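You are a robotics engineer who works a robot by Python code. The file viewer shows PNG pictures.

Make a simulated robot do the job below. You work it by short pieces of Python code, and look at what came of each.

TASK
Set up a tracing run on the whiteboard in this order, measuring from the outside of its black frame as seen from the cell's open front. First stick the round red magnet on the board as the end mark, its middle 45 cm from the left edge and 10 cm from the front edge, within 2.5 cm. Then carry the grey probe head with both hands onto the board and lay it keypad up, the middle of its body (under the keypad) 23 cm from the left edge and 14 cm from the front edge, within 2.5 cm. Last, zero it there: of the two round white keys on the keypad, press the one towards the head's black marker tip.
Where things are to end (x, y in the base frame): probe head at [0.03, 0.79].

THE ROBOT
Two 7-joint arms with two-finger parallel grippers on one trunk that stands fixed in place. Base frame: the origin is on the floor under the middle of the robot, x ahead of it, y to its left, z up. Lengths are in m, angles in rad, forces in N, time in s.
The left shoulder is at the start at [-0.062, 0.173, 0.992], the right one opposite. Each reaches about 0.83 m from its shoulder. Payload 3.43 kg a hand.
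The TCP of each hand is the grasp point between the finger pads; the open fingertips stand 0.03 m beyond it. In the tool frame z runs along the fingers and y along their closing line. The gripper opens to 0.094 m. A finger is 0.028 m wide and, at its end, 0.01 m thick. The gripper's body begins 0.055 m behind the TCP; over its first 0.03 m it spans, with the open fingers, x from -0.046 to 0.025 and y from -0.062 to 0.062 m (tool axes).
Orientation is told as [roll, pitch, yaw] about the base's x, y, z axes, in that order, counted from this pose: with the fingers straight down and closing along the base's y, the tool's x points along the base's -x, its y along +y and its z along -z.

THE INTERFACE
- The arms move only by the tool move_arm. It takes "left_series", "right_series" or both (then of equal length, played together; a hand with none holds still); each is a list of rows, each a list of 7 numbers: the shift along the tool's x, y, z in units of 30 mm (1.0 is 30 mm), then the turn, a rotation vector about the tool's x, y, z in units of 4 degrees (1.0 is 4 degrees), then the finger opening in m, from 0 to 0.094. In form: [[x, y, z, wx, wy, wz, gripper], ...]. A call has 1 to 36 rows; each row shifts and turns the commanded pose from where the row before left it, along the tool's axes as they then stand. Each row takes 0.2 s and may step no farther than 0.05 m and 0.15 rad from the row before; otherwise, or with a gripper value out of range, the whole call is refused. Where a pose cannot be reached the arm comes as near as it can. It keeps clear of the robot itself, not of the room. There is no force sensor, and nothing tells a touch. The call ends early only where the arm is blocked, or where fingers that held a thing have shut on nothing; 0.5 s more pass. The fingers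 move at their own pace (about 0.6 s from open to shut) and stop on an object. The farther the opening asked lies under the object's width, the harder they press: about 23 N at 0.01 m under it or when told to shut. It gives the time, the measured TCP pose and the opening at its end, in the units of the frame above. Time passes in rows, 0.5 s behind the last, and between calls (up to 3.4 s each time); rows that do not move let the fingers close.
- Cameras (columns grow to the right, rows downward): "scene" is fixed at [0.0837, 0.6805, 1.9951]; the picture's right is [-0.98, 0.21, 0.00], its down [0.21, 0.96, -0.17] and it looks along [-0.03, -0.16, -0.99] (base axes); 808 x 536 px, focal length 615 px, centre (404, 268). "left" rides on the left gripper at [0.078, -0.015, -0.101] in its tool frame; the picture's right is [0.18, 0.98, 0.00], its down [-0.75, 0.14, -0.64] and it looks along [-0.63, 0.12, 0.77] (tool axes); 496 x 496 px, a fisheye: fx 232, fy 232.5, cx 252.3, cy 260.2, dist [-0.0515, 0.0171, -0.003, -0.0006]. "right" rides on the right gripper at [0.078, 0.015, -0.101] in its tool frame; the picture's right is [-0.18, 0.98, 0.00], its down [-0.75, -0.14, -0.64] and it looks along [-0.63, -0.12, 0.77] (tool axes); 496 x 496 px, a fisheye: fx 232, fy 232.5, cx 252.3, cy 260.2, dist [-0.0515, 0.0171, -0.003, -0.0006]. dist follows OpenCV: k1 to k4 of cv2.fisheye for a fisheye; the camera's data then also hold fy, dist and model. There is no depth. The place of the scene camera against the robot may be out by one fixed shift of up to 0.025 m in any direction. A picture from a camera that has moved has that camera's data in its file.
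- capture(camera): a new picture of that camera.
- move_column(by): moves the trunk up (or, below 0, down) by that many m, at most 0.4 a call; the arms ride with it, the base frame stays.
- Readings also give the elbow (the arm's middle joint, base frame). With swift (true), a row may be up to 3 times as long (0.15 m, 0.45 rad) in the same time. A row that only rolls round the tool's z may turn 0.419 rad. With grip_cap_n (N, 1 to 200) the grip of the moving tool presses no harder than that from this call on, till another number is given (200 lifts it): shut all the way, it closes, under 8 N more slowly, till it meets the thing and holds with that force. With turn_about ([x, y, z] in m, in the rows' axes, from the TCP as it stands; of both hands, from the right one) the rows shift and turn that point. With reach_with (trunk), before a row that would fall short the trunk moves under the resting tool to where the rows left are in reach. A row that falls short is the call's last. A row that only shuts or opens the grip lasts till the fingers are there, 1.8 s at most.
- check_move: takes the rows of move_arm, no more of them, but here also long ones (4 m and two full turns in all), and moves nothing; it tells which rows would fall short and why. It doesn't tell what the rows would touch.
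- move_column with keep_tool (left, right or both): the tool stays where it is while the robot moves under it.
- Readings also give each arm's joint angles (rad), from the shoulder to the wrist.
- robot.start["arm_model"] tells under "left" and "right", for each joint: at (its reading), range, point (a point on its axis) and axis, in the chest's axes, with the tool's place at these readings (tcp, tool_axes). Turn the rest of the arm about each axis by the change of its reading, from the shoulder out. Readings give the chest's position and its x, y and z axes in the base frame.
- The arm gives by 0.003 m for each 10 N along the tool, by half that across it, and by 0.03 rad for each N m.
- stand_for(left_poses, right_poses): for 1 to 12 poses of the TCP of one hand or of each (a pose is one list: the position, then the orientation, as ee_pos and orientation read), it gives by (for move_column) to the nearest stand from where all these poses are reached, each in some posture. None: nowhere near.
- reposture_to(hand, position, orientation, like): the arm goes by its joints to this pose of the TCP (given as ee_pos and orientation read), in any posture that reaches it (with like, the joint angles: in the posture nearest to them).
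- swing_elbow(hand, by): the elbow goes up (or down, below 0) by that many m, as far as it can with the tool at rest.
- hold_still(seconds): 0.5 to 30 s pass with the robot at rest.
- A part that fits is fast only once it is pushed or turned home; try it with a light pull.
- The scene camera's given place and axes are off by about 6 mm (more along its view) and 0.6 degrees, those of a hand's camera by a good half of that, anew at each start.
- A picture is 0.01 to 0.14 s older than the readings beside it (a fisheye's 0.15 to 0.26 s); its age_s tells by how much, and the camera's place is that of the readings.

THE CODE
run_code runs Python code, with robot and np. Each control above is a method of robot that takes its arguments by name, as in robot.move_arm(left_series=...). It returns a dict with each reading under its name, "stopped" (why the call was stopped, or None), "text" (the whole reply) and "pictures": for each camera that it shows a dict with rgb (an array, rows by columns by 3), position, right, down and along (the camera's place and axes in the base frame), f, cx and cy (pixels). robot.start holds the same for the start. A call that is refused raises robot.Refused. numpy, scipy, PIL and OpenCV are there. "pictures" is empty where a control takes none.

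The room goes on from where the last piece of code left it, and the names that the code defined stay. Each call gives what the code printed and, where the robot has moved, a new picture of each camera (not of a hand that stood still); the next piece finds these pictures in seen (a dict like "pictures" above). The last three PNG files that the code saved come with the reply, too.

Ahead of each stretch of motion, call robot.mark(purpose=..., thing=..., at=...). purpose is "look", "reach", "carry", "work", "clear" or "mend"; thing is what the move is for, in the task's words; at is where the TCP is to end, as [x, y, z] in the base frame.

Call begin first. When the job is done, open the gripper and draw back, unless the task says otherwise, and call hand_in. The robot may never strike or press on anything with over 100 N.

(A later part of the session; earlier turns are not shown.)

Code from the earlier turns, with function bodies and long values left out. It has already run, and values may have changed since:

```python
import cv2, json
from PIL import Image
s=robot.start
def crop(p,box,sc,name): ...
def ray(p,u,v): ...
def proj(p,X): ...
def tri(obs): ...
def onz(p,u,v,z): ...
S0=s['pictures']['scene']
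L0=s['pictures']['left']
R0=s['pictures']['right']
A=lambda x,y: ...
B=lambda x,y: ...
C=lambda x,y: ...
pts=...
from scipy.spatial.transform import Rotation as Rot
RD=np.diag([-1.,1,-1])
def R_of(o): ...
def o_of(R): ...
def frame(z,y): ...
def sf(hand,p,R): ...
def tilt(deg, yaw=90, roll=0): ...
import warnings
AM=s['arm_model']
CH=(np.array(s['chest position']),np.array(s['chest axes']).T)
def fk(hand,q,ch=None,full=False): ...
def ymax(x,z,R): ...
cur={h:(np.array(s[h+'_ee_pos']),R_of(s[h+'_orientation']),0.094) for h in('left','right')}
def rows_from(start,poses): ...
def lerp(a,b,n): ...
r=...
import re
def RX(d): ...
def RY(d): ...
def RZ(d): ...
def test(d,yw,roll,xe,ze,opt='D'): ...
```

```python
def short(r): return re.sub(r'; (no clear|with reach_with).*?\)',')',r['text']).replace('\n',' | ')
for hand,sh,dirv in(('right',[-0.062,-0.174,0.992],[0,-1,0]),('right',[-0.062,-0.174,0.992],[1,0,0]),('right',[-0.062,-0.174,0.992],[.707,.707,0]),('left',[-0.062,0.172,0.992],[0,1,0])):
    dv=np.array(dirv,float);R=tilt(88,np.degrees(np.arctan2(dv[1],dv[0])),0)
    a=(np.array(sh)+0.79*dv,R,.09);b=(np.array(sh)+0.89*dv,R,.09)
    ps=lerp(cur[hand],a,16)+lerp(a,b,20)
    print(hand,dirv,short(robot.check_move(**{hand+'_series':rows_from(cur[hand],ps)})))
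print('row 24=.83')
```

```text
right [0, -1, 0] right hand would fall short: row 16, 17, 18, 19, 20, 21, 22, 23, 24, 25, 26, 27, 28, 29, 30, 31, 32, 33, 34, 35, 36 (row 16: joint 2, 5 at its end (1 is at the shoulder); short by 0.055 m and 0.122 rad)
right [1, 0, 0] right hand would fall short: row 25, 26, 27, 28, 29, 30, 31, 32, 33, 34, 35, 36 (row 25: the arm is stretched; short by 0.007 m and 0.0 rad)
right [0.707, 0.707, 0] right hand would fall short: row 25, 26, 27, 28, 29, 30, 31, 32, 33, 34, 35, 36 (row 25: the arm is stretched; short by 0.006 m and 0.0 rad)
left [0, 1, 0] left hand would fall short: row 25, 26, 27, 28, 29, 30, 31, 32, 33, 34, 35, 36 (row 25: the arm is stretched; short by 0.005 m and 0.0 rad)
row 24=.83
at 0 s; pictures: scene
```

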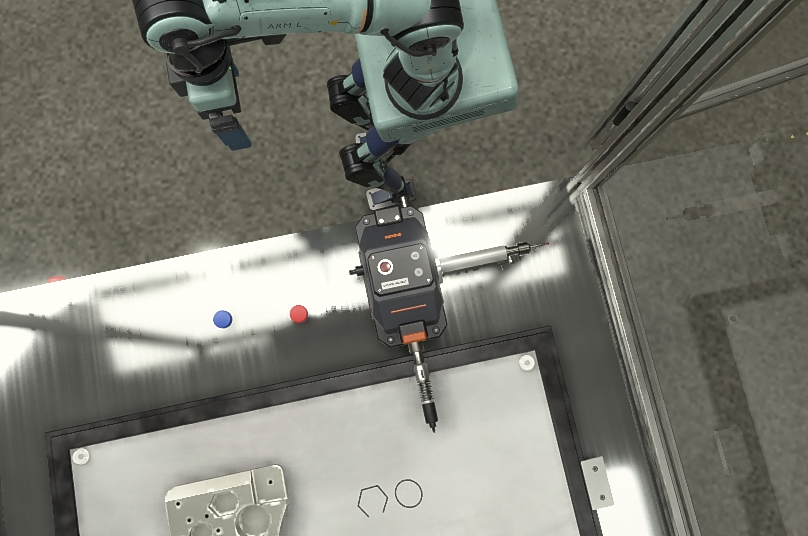

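```python
from scipy.interpolate import PchipInterpolator
from scipy.spatial.transform import Slerp
last=dict(s)
def upd(r):
    global last,CH
    last=r
    CH=(np.array(r['chest position']),np.array(r['chest axes']).T)
def meas(h): return (np.array(last[h+'_ee_pos']),R_of(last[h+'_orientation']),cur[h][2])
def path(start,wps,n=None,v=0.035,w=0.11):
    P=[start]+list(wps)
    d=[max(np.linalg.norm(np.array(b[0])-a[0])/v,Rot.from_matrix(a[1].T@b[1]).magnitude()/w,1e-3) for a,b in zip(P,P[1:])]
    T=np.r_[0,np.cumsum(d)]
    n=n or max(2,int(np.ceil(T[-1]))+2)
    sp=np.minimum(1,np.minimum(np.arange(1,n+1),np.arange(n,0,-1))/3.);t=np.clip(np.cumsum(sp)/sp.sum()*T[-1],0,T[-1])
    pos=PchipInterpolator(T,np.array([p[0] for p in P],float))(t)
    Rs=Slerp(T,Rot.from_matrix([p[1] for p in P]))(t).as_matrix()
    g=np.interp(t,T,[p[2] for p in P])
    return list(zip(pos,Rs,g))
def chk(L=None,R=None):
    kw={}
    if L is not None: kw['left_series']=rows_from(cur['left'],L)
    if R is not None: kw['right_series']=rows_from(cur['right'],R)
    return short(robot.check_move(**kw))
def show():
    for h in('left','right'):
        m=meas(h)
        print(h,m[0],'err',m[0]-cur[h][0],'roterr deg',np.degrees(Rot.from_matrix(m[1]@cur[h][1].T).as_rotvec()).round(2),'g',last[h+'_gripper_width'],'q',last[h+'_joint angles'],'elbow',last[h+'_elbow'])
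    print('chest',last['chest position'],last['chest axes'][0],'t',last['t'])
def go(L=None,R=None,**kw):
    if L is not None: kw['left_series']=rows_from(cur['left'],L)
    if R is not None: kw['right_series']=rows_from(cur['right'],R)
    r=robot.move_arm(**kw);upd(r)
    if L is not None: cur['left']=L[-1]
    if R is not None: cur['right']=R[-1]
    print('stopped:',r['stopped'],{k:v for k,v in r.items() if k not in s})
    show();return r
RM=tilt(25,80,0)
def camat(hand,p,R):
    p0=s['pictures'][hand];R0_=R_of(s[hand+'_orientation']);t0=np.array(s[hand+'_ee_pos'])
    c=dict(p0);M=R@R0_.T
    c['position']=np.array(p)+M@(p0['position']-t0)
    for k in('right','down','along'): c[k]=M@p0[k]
    return c
HP=np.array([[.05,.39,.95],[.05,.635,.95],[.05,.51,1.0],[-.13,.515,.945],[-.2,.65,.9],[.243,.542,.9]])
for p in([.235,.44,1.08],[.235,.46,1.05],[.235,.48,1.03]):
    print(p,proj(camat('left',p,RM),HP).round().tolist())
w1=(np.array([.232,.46,1.06]),RM,.06)
ps=path(cur['left'],[w1]);print(len(ps))
g=(np.array([.24,.53,.92]),RM,.06);u=(np.array([.245,.63,.98]),RM,.06);e=(np.array([.25,.74,.93]),RM,.06)
print(chk(L=ps+lerp(w1,g,4)+lerp(g,u,4)+lerp(u,e,4)))
```

```text
[0.235, 0.44, 1.08] [[447.0, 128.0], [368.0, 245.0], [414.0, 231.0], [474.0, 219.0], [448.0, 239.0], [256.0, 169.0]]
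[0.235, 0.46, 1.05] [[471.0, 131.0], [376.0, 255.0], [430.0, 245.0], [487.0, 228.0], [456.0, 247.0], [255.0, 173.0]]
[0.235, 0.48, 1.03] [[492.0, 130.0], [383.0, 262.0], [445.0, 254.0], [498.0, 232.0], [464.0, 251.0], [254.0, 172.0]]
16
every row is in reach
at 0 s; pictures: scene
```

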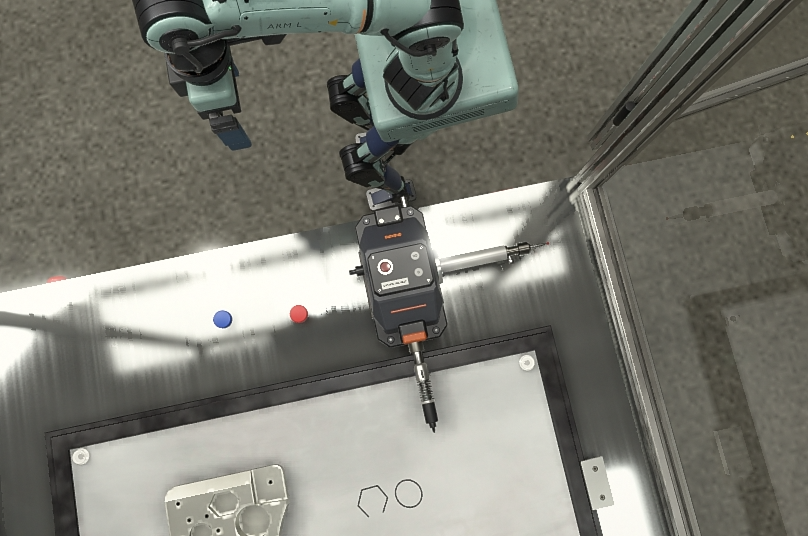

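```python
RM=tilt(25,90,0)
w1=(np.array([.238,.45,1.08]),RM,.06)
ps=path(cur['left'],[w1])
g=(np.array([.24,.53,.92]),RM,.06);u=(np.array([.245,.66,.97]),RM,.06);e=(np.array([.255,.745,.95]),RM,.06)
c=chk(L=ps+lerp(w1,g,4)+lerp(g,u,4)+lerp(u,e,4));print(c)
assert 'every row' in c
robot.mark(purpose='reach',thing='round red magnet',at=[0.24,0.53,0.92])
r=go(L=ps)
L1=robot.capture(camera='left')['pictures']['left']
crop(L1,(290,70,496,320),5,'a.png')
```

```text
every row is in reach
stopped: None {"left joints allow a turn about the tool's z of": [4.363, -2.793]}
left [0.2378 0.4505 1.0796] err [-0.0002  0.0005 -0.0004] roterr deg [0.1  0.05 0.09] g 0.0593 q [1.002, -0.262, 0.559, 1.77, -0.546, 1.143, 1.269] elbow [-0.0249, 0.2276, 1.309]
right [0.295  0.029  1.1658] err [ 0.      0.0001 -0.0001] roterr deg [0. 0. 0.] g 0.0941 q [-0.894, 0.38, -0.068, 1.157, -0.328, 1.751, 0.766] elbow [0.0821, -0.1628, 1.2857]
chest [-0.0913, -0.0012, 0.9964] [0.9885, 0.0, -0.151] t 4.2
at 4 s; pictures: scene, left, a.png
```

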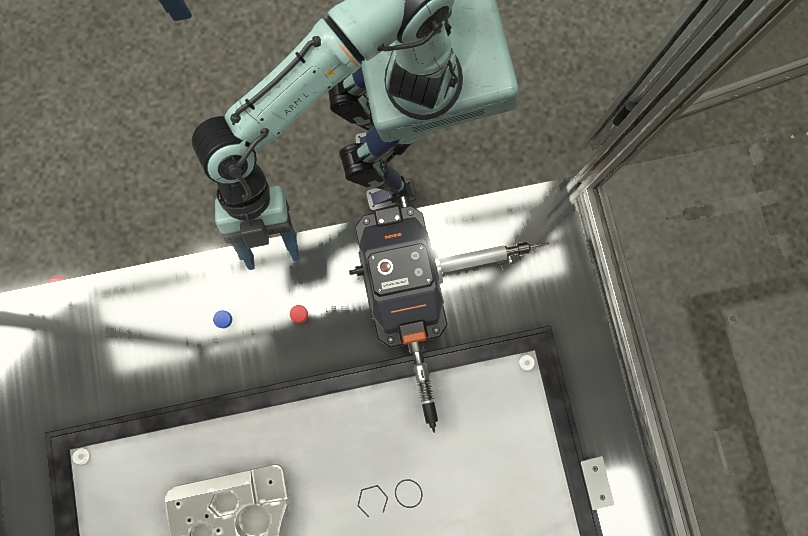

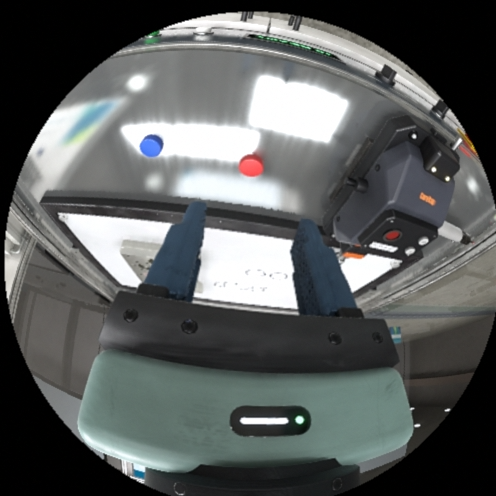

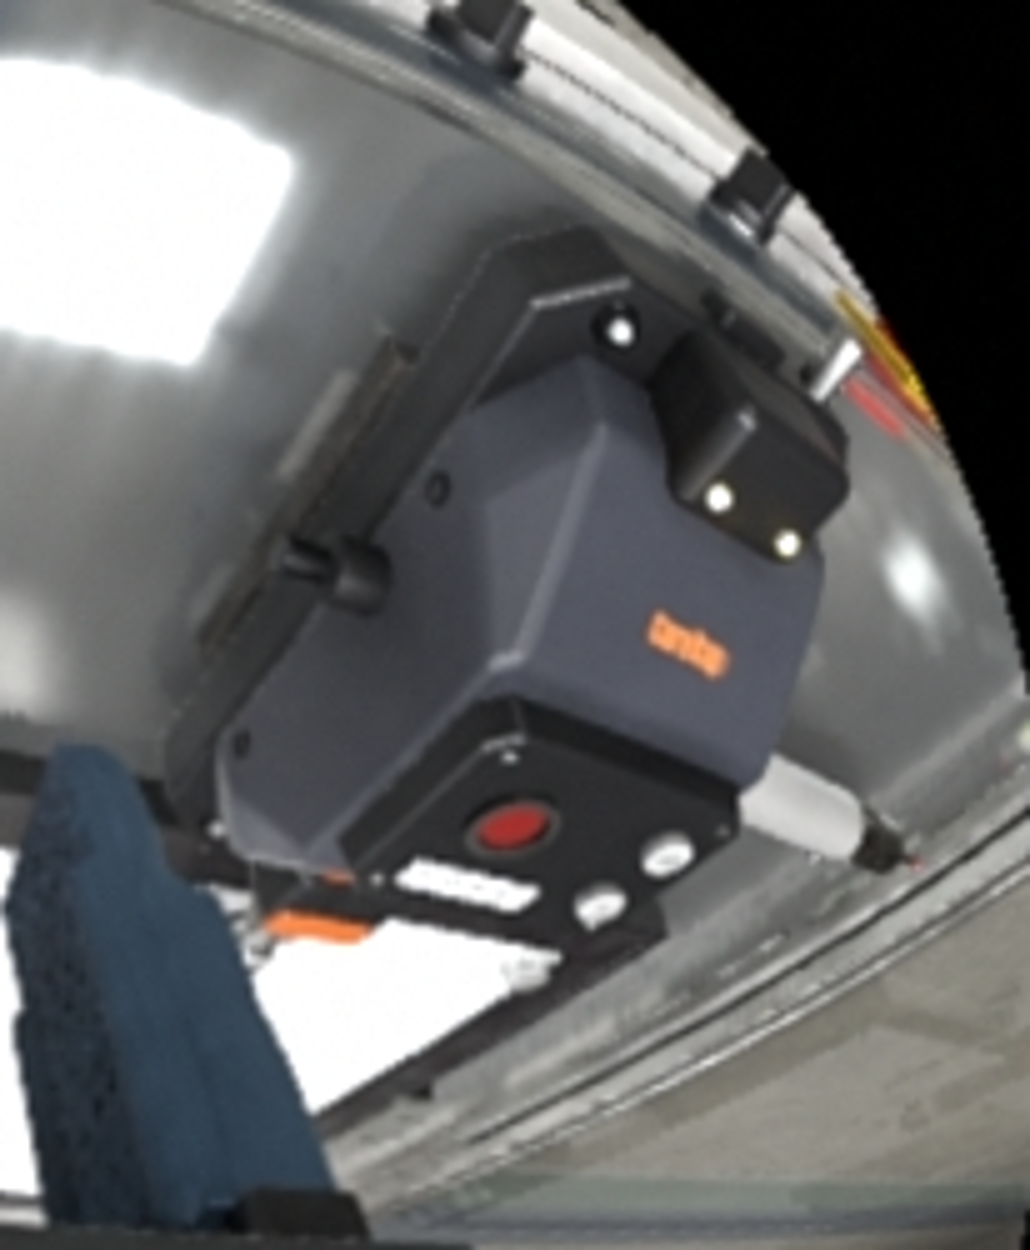

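```python
S1=seen['scene']
def virt(p,target,width,size=900,up=(0,0,1),name=None,gamma=1.0):
    o=np.array(p['position']);a=np.array(target,float)-o;D=np.linalg.norm(a);a/=D
    r=np.cross(a,up);r/=np.linalg.norm(r);d=np.cross(a,r);f=size*D/width
    u,v=np.meshgrid(np.arange(size),np.arange(size))
    X=o+a+((u-size/2)/f).reshape(-1,1)*r+((v-size/2)/f).reshape(-1,1)*d
    uv=proj(p,X).reshape(size,size,2).astype(np.float32)
    im=cv2.remap(np.ascontiguousarray(p['rgb']),uv[...,0],uv[...,1],cv2.INTER_CUBIC)
    if gamma!=1: im=(255*(im/255.)**gamma).astype(np.uint8)
    if name: Image.fromarray(im).save(name)
    return dict(rgb=im,position=o,right=r,down=d,along=a,f=f,cx=size/2,cy=size/2,uv=uv,src=p)
def avg(cam,n=4):
    ps=[robot.capture(camera=cam)['pictures'][cam] for i in range(n)]
    p=dict(ps[0]);p['rgb']=np.mean([q['rgb'] for q in ps],0).round().astype(np.uint8);return p
L1=avg('left')
V1=virt(L1,[.03,.5,.945],.36,1100,name='a.png',gamma=.7)
V2=virt(L1,[.3,.56,.9],.3,1000,name='b.png')
crop(S1,(190,150,330,330),6,'c.png')
```

```text
at 4 s; pictures: a.png, b.png, c.png
```

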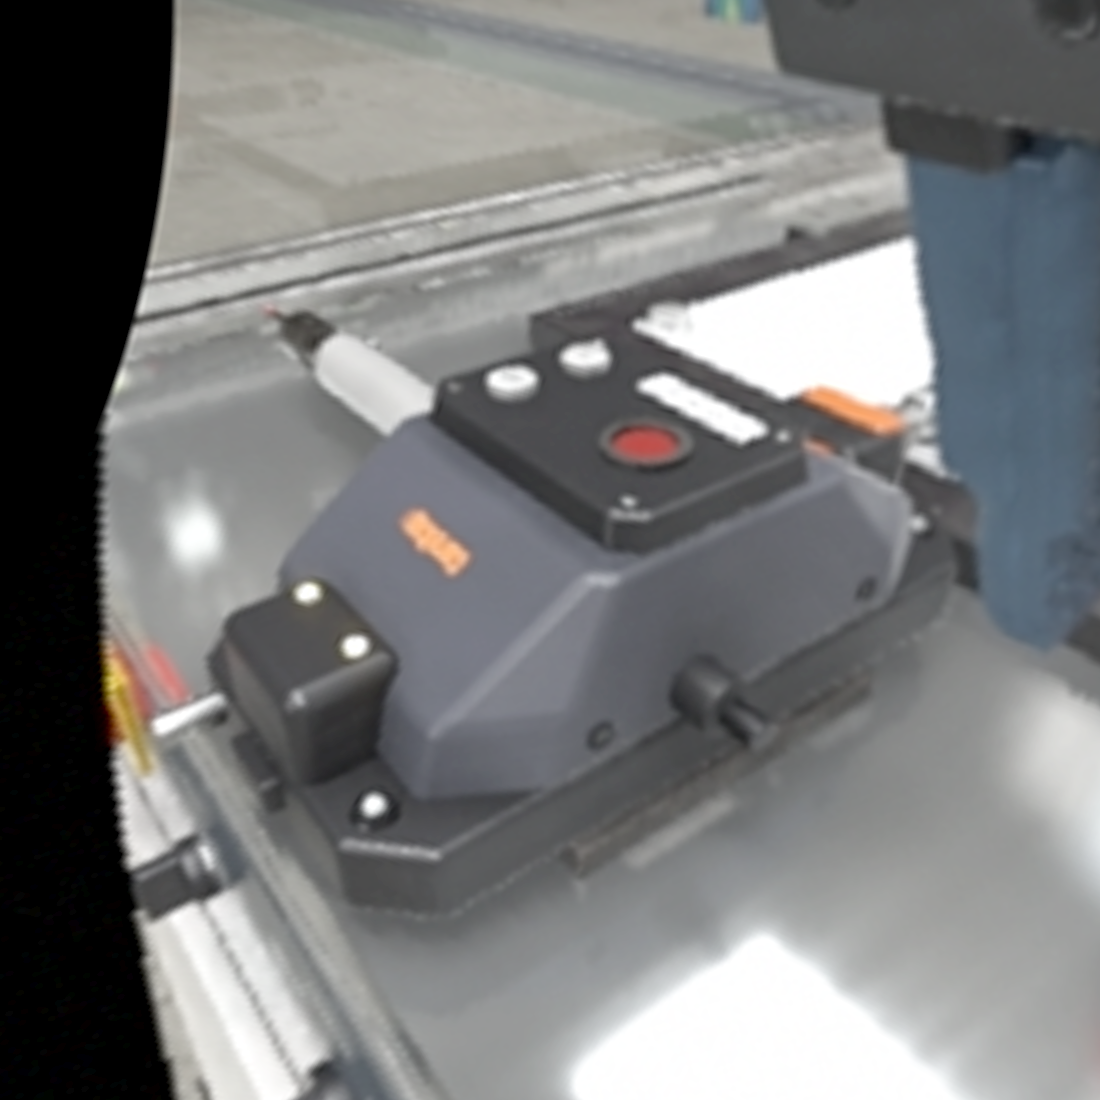

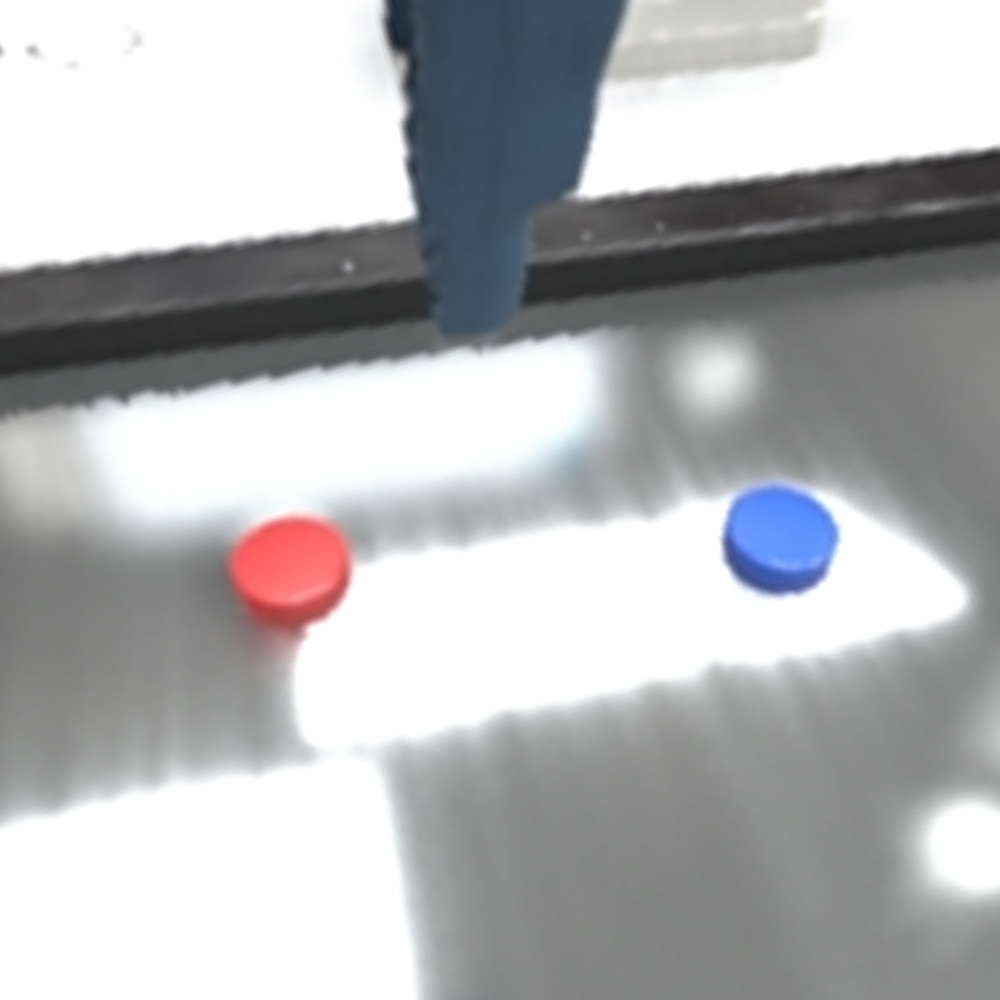

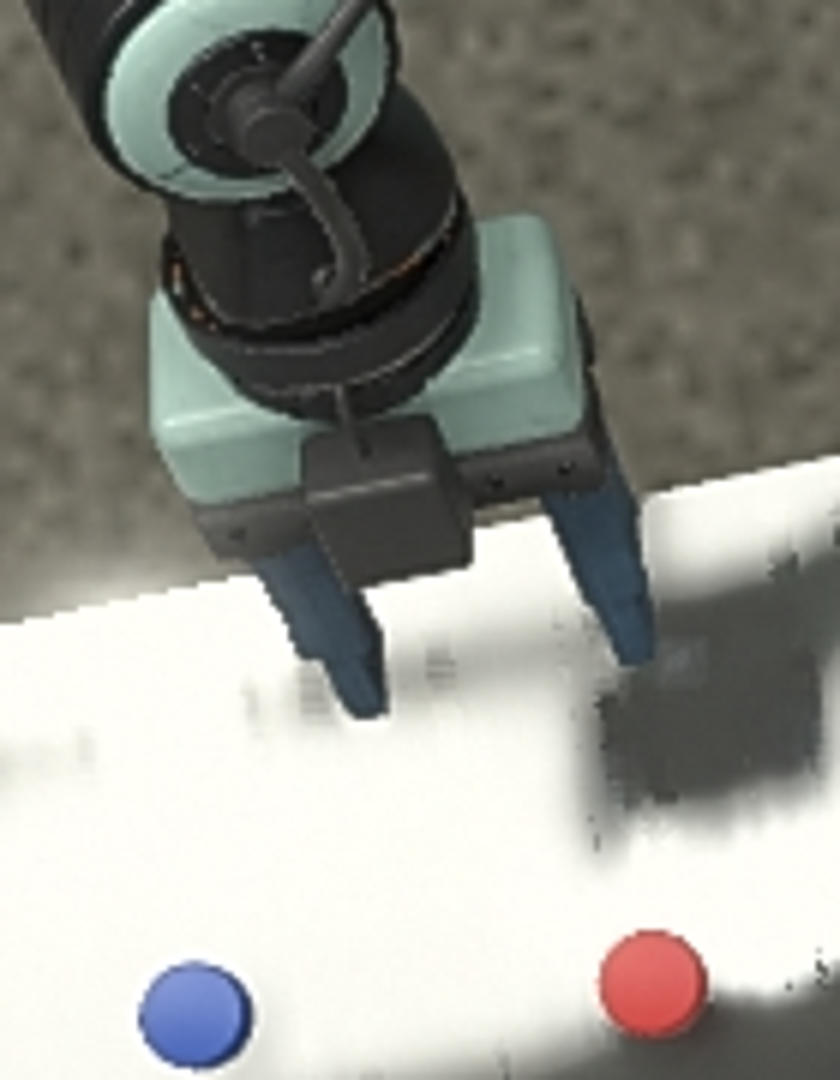

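```python
from scipy.optimize import least_squares
for p,n in((S0,'scene'),(S1,'scene'),(L0,'left'),(L1,'left'),(R0,'right')): p['cam']=n
def VV(V,x,y):
    o,d=ray(V,x,y);u,v=proj(V['src'],o+d)[0];return (V['src'],u,v)
D1=lambda x,y:VV(V1,x,y);D2=lambda x,y:VV(V2,x,y)
E=lambda x,y:(S1,190+(x+.5)/6-.5,150+(y+.5)/6-.5)
obs={k:list(v) for k,v in pts.items()}
obs['redmag']=[E(650,983),B(360,674),D2(290,561)]
obs['bluemag']=[E(191,1015),B(249,873),D2(781,528),(R0,300+504.5/3-.5,20+485.5/3-.5)]
for k,q in dict(redbtn=(646,442),keyN=(512,377),keyF=(585,353),screwA=(355,645),screwB=(308,592),boltA=(373,803),logo=(436,542),plug=(760,733)).items(): obs[k].append(D1(*q))
obs['ruby']=[A(911,293),D1(269,311)]
obs['kpNR']=[A(212,349),B(459,400),D1(628,500)]
obs['kpFR']=[A(238,482),B(552,458),D1(783,436)]
obs['kpNL']=[A(406,310),B(499,237),D1(454,386)]
obs['FL']=[C(1102,652),D1(529,314)]
obs['pin']=[A(330,103),B(187,160),D1(156,724)]
obs['FR']=[C(90,866),(R0,300+488.5/3-.5,20+769.5/3-.5)]
known=[]
m=meas('left')
known.append((m[0]+m[1]@[-0.007,0.0345,0.03],E(636,664)))
known.append((m[0]+m[1]@[-0.007,-0.0345,0.03],E(370,717)))
CAL={c:np.zeros(6) for c in('scene','left','right')}
def fix(p,cal=None):
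    c=(cal or CAL)[p['cam']];M=np.c_[p['right'],p['down'],p['along']]
    q=dict(p);q['position']=p['position']+M@c[:3];M2=M@Rot.from_rotvec(c[3:]).as_matrix()
    q['right'],q['down'],q['along']=M2.T;return q
def bundle(verbose=True):
    global CAL,PT
    names=list(obs);X0=np.array([tri(obs[k])[0] for k in names])
    def un(x): return {c:x[6*i:6*i+6] for i,c in enumerate(('scene','left','right'))},x[18:].reshape(-1,3)
    def res(x):
        cal,X=un(x);r=[];cache={}
        def F(p):
            if id(p) not in cache: cache[id(p)]=fix(p,cal)
            return cache[id(p)]
        for k,P in zip(names,X):
            for p,u,v in obs[k]: r+=list((proj(F(p),P)[0]-[u,v])/0.5)
        for P,(p,u,v) in known: r+=list((proj(F(p),P)[0]-[u,v])/1.2)
        r+=list(cal['scene']/[.015,.015,.015,.01,.01,.01])
        for c in('left','right'): r+=list(cal[c]/[.003,.003,.003,.005,.005,.005])
        return np.array(r)
    o=least_squares(res,np.r_[np.zeros(18),X0.ravel()],loss='soft_l1',x_scale=0.01)
    CAL,X=un(o.x);PT=dict(zip(names,X))
    sd=np.sqrt(np.diag(np.linalg.inv(o.jac.T@o.jac)))[18:].reshape(-1,3)
    print(CAL)
    if verbose:
        for k,e in zip(names,sd): print(k,PT[k],'sd',e,[round(float(np.linalg.norm(proj(fix(p),PT[k])[0]-[u,v])),1) for p,u,v in obs[k]])
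        for P,(p,u,v) in known: print('known',proj(fix(p),P)[0]-[u,v])
bundle()
def OZ(q,z): return onz(fix(q[0]),q[1],q[2],z)
def ON(q,ax,val):
    o,d=ray(fix(q[0]),q[1],q[2]);return o+d*(val-o[ax])/d[ax]
```

```text
{'scene': array([ 0.0061, -0.0135,  0.0053, -0.004 , -0.    ,  0.    ]), 'left': array([ 0.0004, -0.001 , -0.0007, -0.0012, -0.0019,  0.0041]), 'right': array([ 0.0016,  0.0001, -0.0016,  0.0011,  0.0047,  0.0001])}
redmag [0.2372 0.5358 0.913 ] sd [0.0009 0.0016 0.0033] [0.1, 0.5, 0.2]
bluemag [0.3696 0.5174 0.9142] sd [0.0016 0.0019 0.0035] [0.1, 0.4, 0.2, 0.2]
redbtn [0.0715 0.5008 1.0034] sd [0.0012 0.0012 0.0025] [0.2, 0.2, 0.2]
keyN [0.02   0.4929 1.005 ] sd [0.0015 0.0013 0.0025] [0.2, 0.5, 0.1]
keyF [0.0199 0.5207 1.0052] sd [0.0015 0.0014 0.0025] [0.2, 0.3, 0.1]
screwA [0.0613 0.4153 0.9683] sd [0.0012 0.0009 0.0027] [0.2, 0.1, 0.2]
screwB [0.0334 0.4153 0.9682] sd [0.0014 0.001  0.0026] [0.0, 0.1, 0.0]
boltA [0.0872 0.4031 0.9409] sd [0.0012 0.0009 0.0029] [0.4, 0.4, 0.2]
boltB [0.0077 0.4031 0.9395] sd [0.0016 0.0012 0.0034] [0.1, 0.2]
orange [0.048  0.6205 0.9686] sd [0.0016 0.0019 0.0033] [0.0, 0.1]
tip [0.0479 0.7796 0.948 ] sd [0.0021 0.0031 0.0039] [0.0, 0.0]
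plug [0.1325 0.4894 0.9506] sd [0.001  0.0014 0.0029] [0.7, 0.4, 0.5]
logo [0.0479 0.4481 0.9794] sd [0.0013 0.0011 0.0026] [0.2, 0.3, 0.1]
circle [0.1105 0.8702 0.9156] sd [0.0022 0.004  0.0045] [0.1, 0.1]
hex [0.1724 0.871  0.9156] sd [0.0021 0.004  0.0045] [0.1, 0.1]
hole [0.3291 0.8016 0.9336] sd [0.0022 0.0036 0.0043] [0.1, 0.1]
ruby [-0.2128  0.5096  0.9475] sd [0.0032 0.002  0.0029] [0.1, 0.1]
kpNR [0.088  0.4813 1.0007] sd [0.0012 0.0012 0.0025] [0.4, 0.8, 0.3]
kpFR [0.0885 0.5368 1.0009] sd [0.0012 0.0014 0.0025] [0.1, 0.5, 0.2]
kpNL [0.0065 0.4815 1.0004] sd [0.0015 0.0013 0.0025] [0.1, 0.5, 0.4]
FL [-0.1903  0.6491  0.9198] sd [0.0033 0.0025 0.0031] [0.2, 0.3]
pin [0.0154 0.3706 0.9304] sd [0.0016 0.0011 0.003 ] [0.8, 0.4, 0.5]
FR [0.69   0.6465 0.9231] sd [0.0048 0.0036 0.0052] [0.0, 0.1]
known [ 0.5001 -1.4513]
known [ 0.8475 -1.042 ]
at 4 s; pictures: none, as the robot has not moved
```

```python
print('mag L,R',OZ(D2(230,568),.912),OZ(D2(351,560),.912),'bottom front',ON(D2(293,627),1,.5358-.015))
print('block top near corners',OZ(D1(290,700),.966),OZ(D1(222,630),.966),'far',OZ(D1(398,660),.966))
print('block scene',[OZ(A(*q),.964) for q in((220,165),(322,145),(232,227),(330,207))])
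print('block bottom',ON(D1(308,785),0,.0695),ON(D1(378,755),0,.0695))
print('far block scene',[OZ(A(*q),.966) for q in((316,625),(416,604),(332,698),(428,676))])
print('plate',OZ(D1(440,856),.936),OZ(D1(343,843),.936),ON(D1(440,912),0,.108))
print('plate scene',[OZ(A(*q),.936) for q in((142,230),(172,183),(362,146),(407,168),(508,625),(480,668),(276,707),(232,680))])
print('foot',OZ(D1(580,875),.9),OZ(D1(870,700),.9))
print('tube',[OZ(A(*q),.948) for q in((483,353),(492,410),(742,302),(752,358),(838,308),(465,355))])
print('body top corner',ON(D1(607,580),0,.1))
V3=virt(S0,[.047,.51,.95],.5,1200,up=(0,1,0),name='a.png',gamma=.8)
Rc=avg('right');Rc['cam']='right'
V4=virt(L0,[.295,.05,1.19],.2,900,name='b.png',gamma=.7)
V5=virt(S0,[.228,.31,1.27],.3,900,up=(0,-1,0),name='c.png',gamma=.7)
```

```text
mag L,R [0.2212 0.5381 0.912 ] [0.2532 0.5339 0.912 ] bottom front [0.2354 0.5208 0.9042]
block top near corners [0.0676 0.3939 0.966 ] [0.0323 0.391  0.966 ] far [0.0703 0.4221 0.966 ]
block scene [array([0.0686, 0.396 , 0.964 ]), array([0.0238, 0.3964, 0.964 ]), array([0.069 , 0.4238, 0.964 ]), array([0.0262, 0.4239, 0.964 ])]
block bottom [0.0695 0.3936 0.9382] [0.0695 0.4136 0.9367]
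far block scene [array([0.069 , 0.5978, 0.966 ]), array([0.0265, 0.5979, 0.966 ]), array([0.0688, 0.6287, 0.966 ]), array([0.0279, 0.6281, 0.966 ])]
plate [0.107  0.4099 0.936 ] [0.0896 0.393  0.936 ] [0.108  0.4079 0.9172]
plate scene [array([0.1078, 0.4102, 0.936 ]), array([0.0907, 0.3922, 0.936 ]), array([0.0053, 0.3932, 0.936 ]), array([-0.0121,  0.4071,  0.936 ]), array([-0.0116,  0.6128,  0.936 ]), array([0.0041, 0.6282, 0.936 ]), array([0.0927, 0.6263, 0.936 ]), array([0.1087, 0.6112, 0.936 ])]
foot [0.1097 0.451  0.9   ] [0.1118 0.572  0.9   ]
tube [array([-0.0257,  0.497 ,  0.948 ]), array([-0.0241,  0.5221,  0.948 ]), array([-0.1401,  0.4985,  0.948 ]), array([-0.1386,  0.5233,  0.948 ]), array([-0.1801,  0.5097,  0.948 ]), array([-0.0179,  0.4963,  0.948 ])]
body top corner [0.1    0.465  0.9899]
at 4 s; pictures: a.png, b.png, c.png
```

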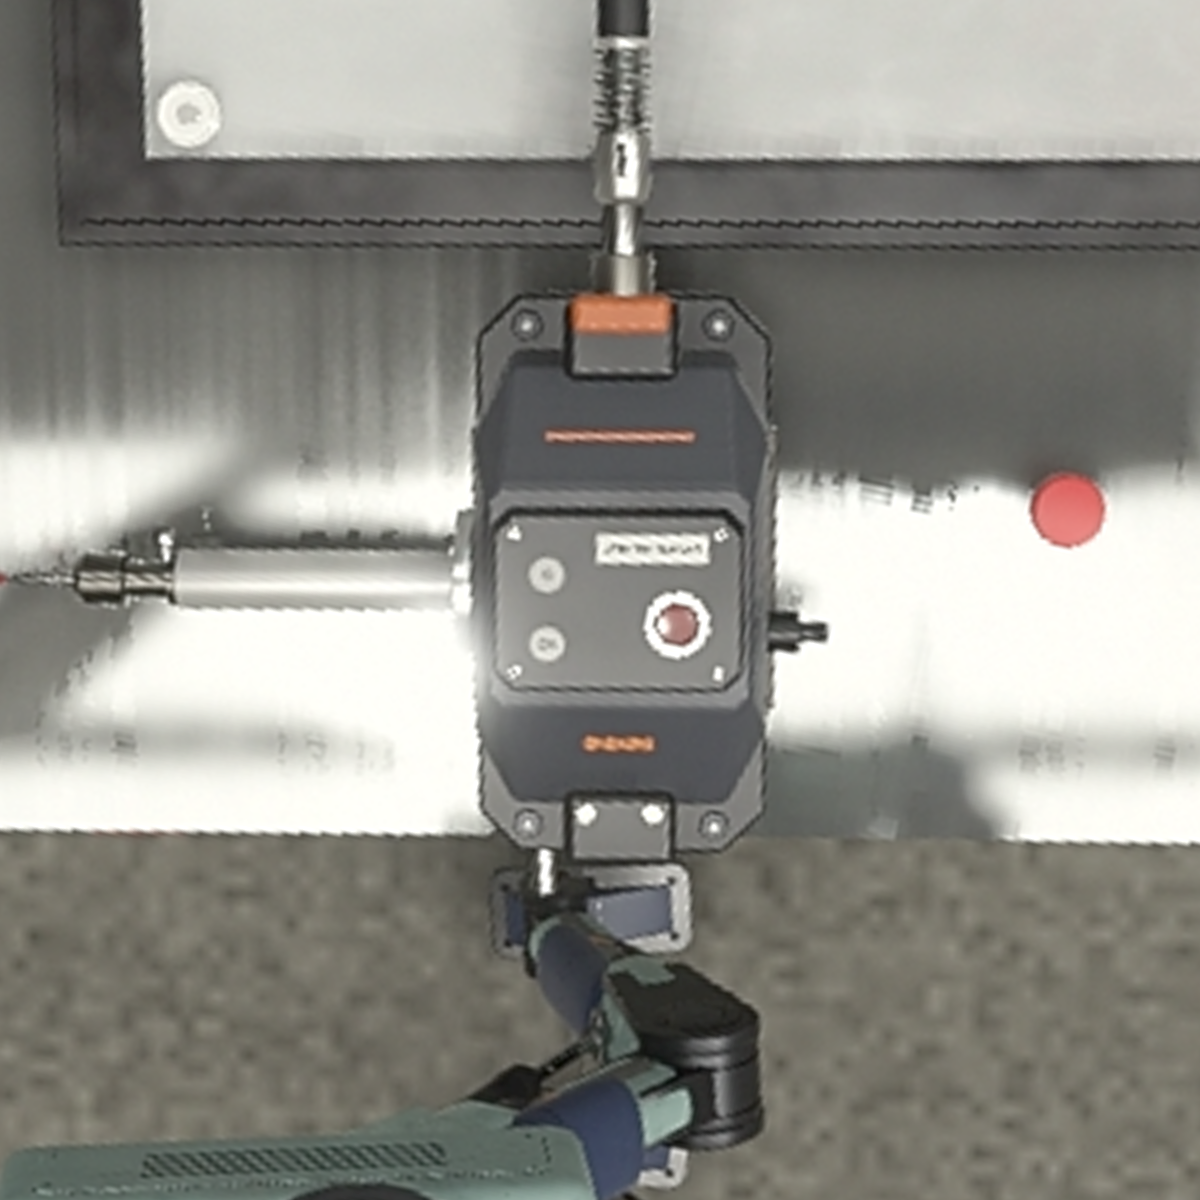

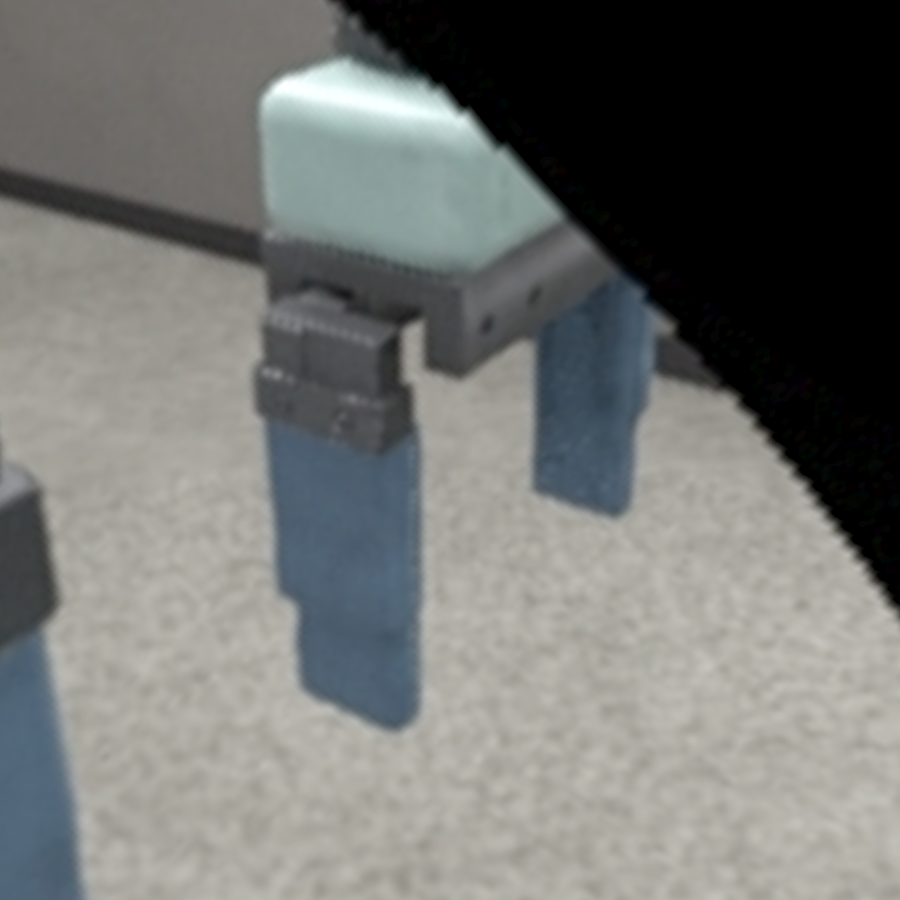

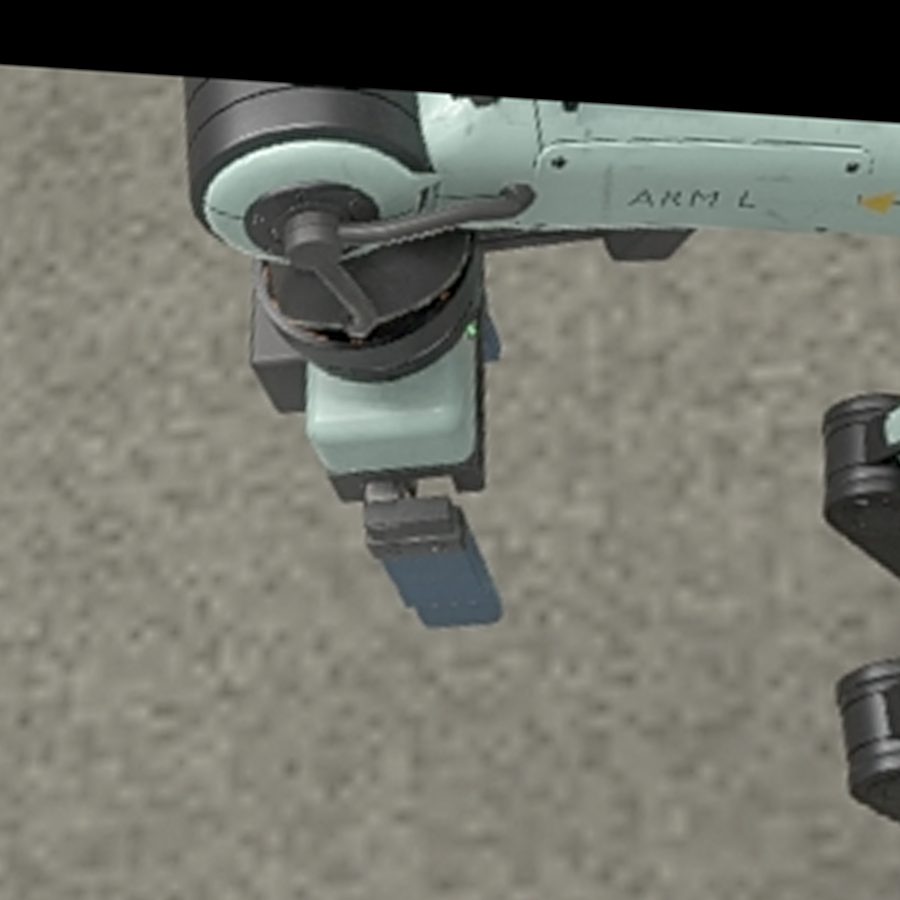

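```python
known=[(m[0]+m[1]@[-0.012,0.0345,0.0295],E(636,664)),(m[0]+m[1]@[-0.012,-0.0345,0.0295],E(370,717))]
m0L=(np.array(s['left_ee_pos']),R_of(s['left_orientation']));m0R=(np.array(s['right_ee_pos']),R_of(s['right_orientation']))
known.append((m0L[0]+m0L[1]@[0,0.047+0.009,0.03],VV(V5,463,626)))
known.append((m0R[0]+m0R[1]@[0,0.047+0.009,0.03],VV(V4,348,712)))
known.append((m0R[0]+m0R[1]@[0,-0.047,0.03],VV(V4,572,504)))
bundle()
def fingers(p,pose,g,box,sc,name):
    im=np.array(Image.fromarray(p['rgb']).crop(box).resize(((box[2]-box[0])*sc,(box[3]-box[1])*sc),Image.BICUBIC))
    im=(255*(im/255.)**.7).astype(np.uint8)
    for sg in(1,-1):
        P=np.array([[.014,sg*g/2,-.03],[.014,sg*g/2,0],[.014,sg*g/2,.03],[.014,sg*(g/2+.01),.03],[.014,sg*g/2,.03],[-.014,sg*g/2,.03],[-.014,sg*g/2,0],[-.014,sg*g/2,-.03]])
        uv=(proj(fix(p),pose[0]+P@pose[1].T)-box[:2]+.5)*sc-.5
        cv2.polylines(im,[uv.round().astype(np.int32)],False,(255,255,0),1)
    Image.fromarray(im).save(name)
fingers(L0,m0L,.094,(140,180,380,320),5,'a.png')
fingers(L1,m,.0595,(140,180,380,320),5,'b.png')
fingers(R0,m0R,.094,(140,180,380,320),5,'c.png')
```

```text
{'scene': array([ 0.0042, -0.0112, -0.0008, -0.0036,  0.0034, -0.0005]), 'left': array([-0.0002, -0.003 ,  0.0005,  0.0001, -0.0009,  0.007 ]), 'right': array([ 0.0009, -0.0005, -0.0009,  0.0013,  0.0024, -0.001 ])}
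redmag [0.2372 0.5377 0.9084] sd [0.0007 0.0014 0.0024] [0.1, 0.5, 0.2]
bluemag [0.3708 0.5192 0.9093] sd [0.0013 0.0016 0.0024] [0.2, 0.6, 0.2, 0.1]
redbtn [0.0705 0.5023 1.0003] sd [0.0012 0.001  0.0017] [0.2, 0.3, 0.2]
keyN [0.0185 0.4944 1.0021] sd [0.0014 0.001  0.0018] [0.2, 0.5, 0.2]
keyF [0.0185 0.5224 1.0022] sd [0.0014 0.0011 0.0018] [0.2, 0.3, 0.2]
screwA [0.06   0.4161 0.9652] sd [0.0011 0.0008 0.002 ] [0.3, 0.1, 0.2]
screwB [0.032  0.4161 0.9652] sd [0.0013 0.0008 0.002 ] [0.1, 0.0, 0.0]
boltA [0.086  0.4039 0.9375] sd [0.0011 0.0008 0.0022] [0.4, 0.3, 0.2]
boltB [0.006  0.404  0.9365] sd [0.0014 0.0009 0.0029] [0.1, 0.1]
orange [0.0466 0.6231 0.965 ] sd [0.0015 0.0016 0.0029] [0.0, 0.1]
tip [0.0465 0.7837 0.9444] sd [0.0019 0.0025 0.0036] [0.0, 0.1]
plug [0.1317 0.4908 0.9469] sd [0.0009 0.0012 0.0022] [0.6, 0.5, 0.5]
logo [0.0465 0.4492 0.9763] sd [0.0012 0.0008 0.0019] [0.2, 0.3, 0.1]
circle [0.1097 0.875  0.9118] sd [0.0019 0.0034 0.0042] [0.0, 0.0]
hex [0.172  0.8758 0.9116] sd [0.0017 0.0034 0.0042] [0.1, 0.2]
hole [0.3301 0.8059 0.9292] sd [0.0016 0.0032 0.0038] [0.1, 0.1]
ruby [-0.2165  0.5113  0.9448] sd [0.0028 0.0015 0.0026] [0.1, 0.1]
kpNR [0.087  0.4827 0.9977] sd [0.0011 0.001  0.0018] [0.3, 0.7, 0.3]
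kpFR [0.0875 0.5386 0.9976] sd [0.0011 0.0011 0.0017] [0.1, 0.4, 0.2]
kpNL [0.005  0.4829 0.9976] sd [0.0015 0.001  0.0019] [0.1, 0.5, 0.3]
FL [-0.194   0.6521  0.9164] sd [0.003  0.0019 0.0027] [0.2, 0.3]
pin [0.0138 0.3712 0.9272] sd [0.0015 0.0009 0.0025] [0.8, 0.4, 0.4]
FR [0.6938 0.6494 0.9178] sd [0.0041 0.0031 0.0044] [0.1, 0.1]
known [ 0.4438 -0.2771]
known [0.858  0.0889]
known [-0.3453 -0.406 ]
known [-0.3041 -0.2168]
known [ 0.3141 -0.3471]
at 4 s; pictures: a.png, b.png, c.png
```

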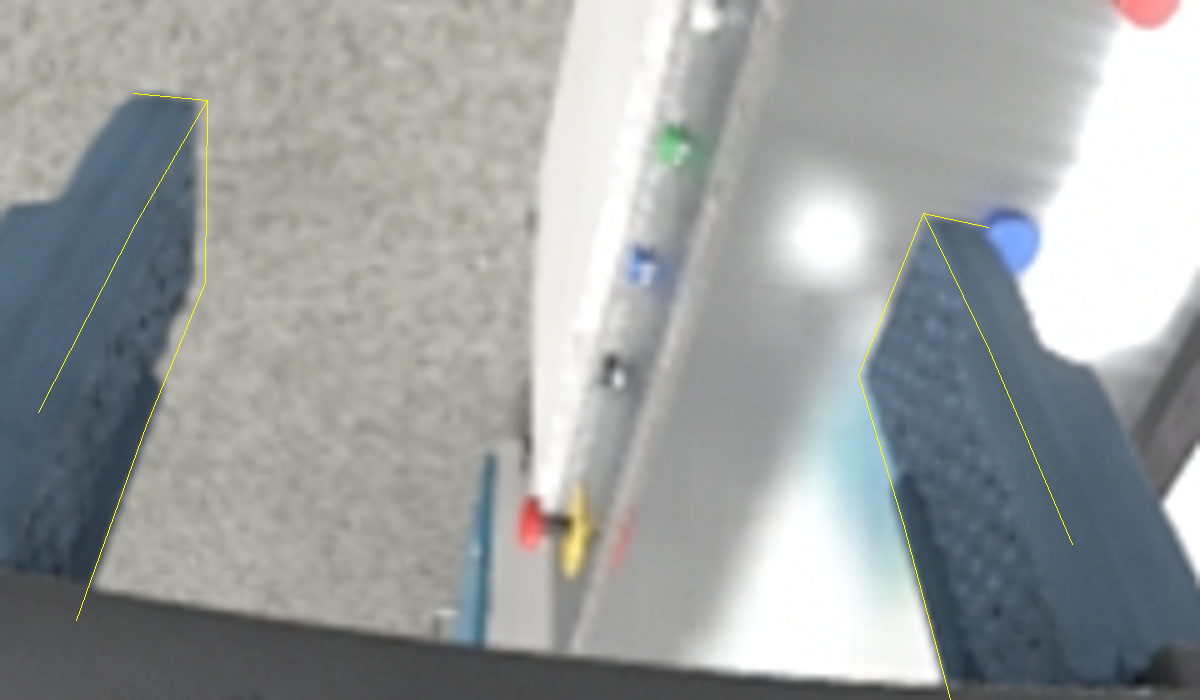

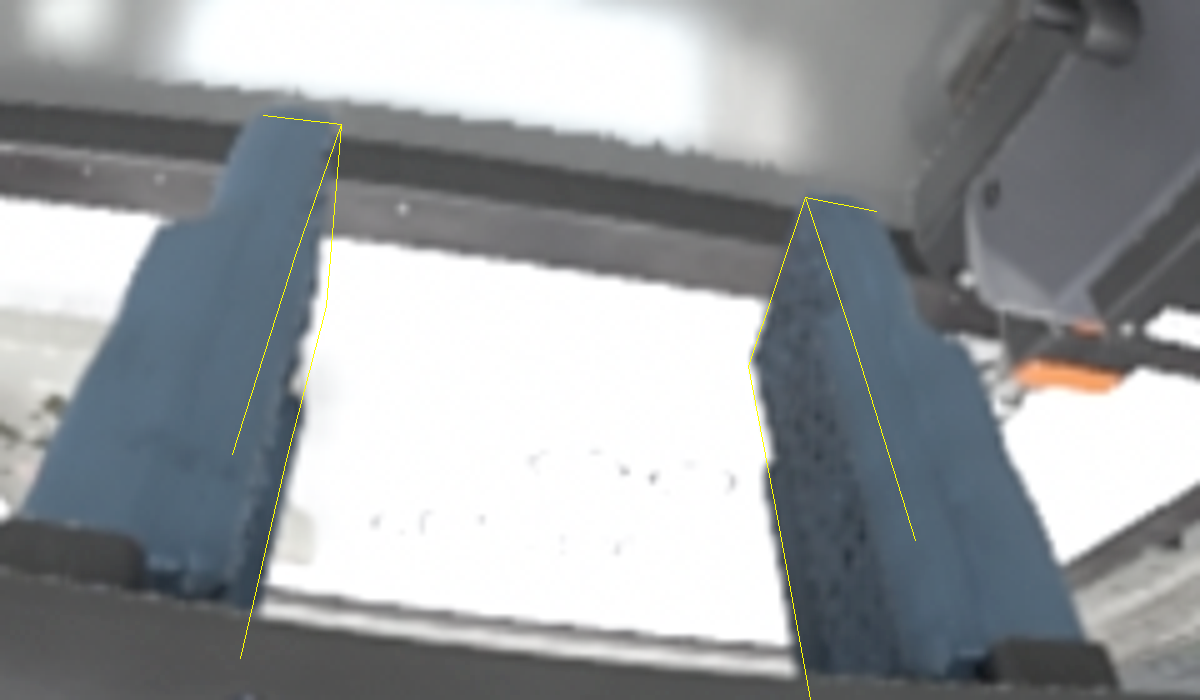

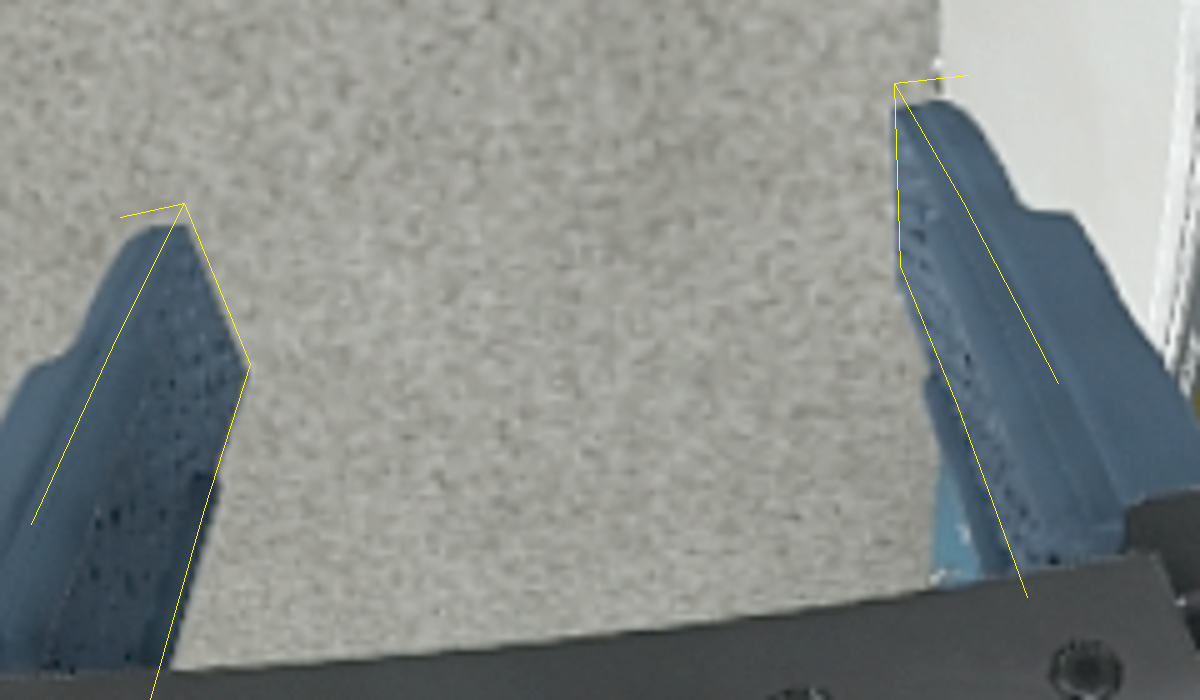

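```python
robot.mark(purpose='reach',thing='round red magnet',at=[0.237,0.534,0.934])
r=go(L=path(cur['left'],[(np.array([.237,.517,.97]),RM,.055)]))
L2=avg('left');L2['cam']='left';m2=meas('left')
V6=virt(L2,[.237,.537,.905],.1,800,name='a.png')
V7=virt(L2,[.37,.519,.905],.1,800,name='b.png')
V8=virt(L2,[.05,.56,.95],.3,1000,name='c.png',gamma=.7)
```

```text
stopped: None {"left joints allow a turn about the tool's z of": [4.363, -1.571]}
left [0.2359 0.5167 0.9713] err [-0.0011 -0.0003  0.0013] roterr deg [0.1  0.1  0.12] g 0.0559 q [1.07, -0.045, 0.49, 1.864, -0.731, 0.85, 1.37] elbow [0.0058, 0.2893, 1.2886]
right [0.295  0.029  1.1659] err [0.     0.0001 0.    ] roterr deg [0. 0. 0.] g 0.0941 q [-0.894, 0.38, -0.068, 1.157, -0.328, 1.751, 0.766] elbow [0.0821, -0.1628, 1.2857]
chest [-0.0913, -0.0012, 0.9964] [0.9885, 0.0, -0.151] t 5.9
at 6 s; pictures: scene, left, a.png, b.png, c.png
```

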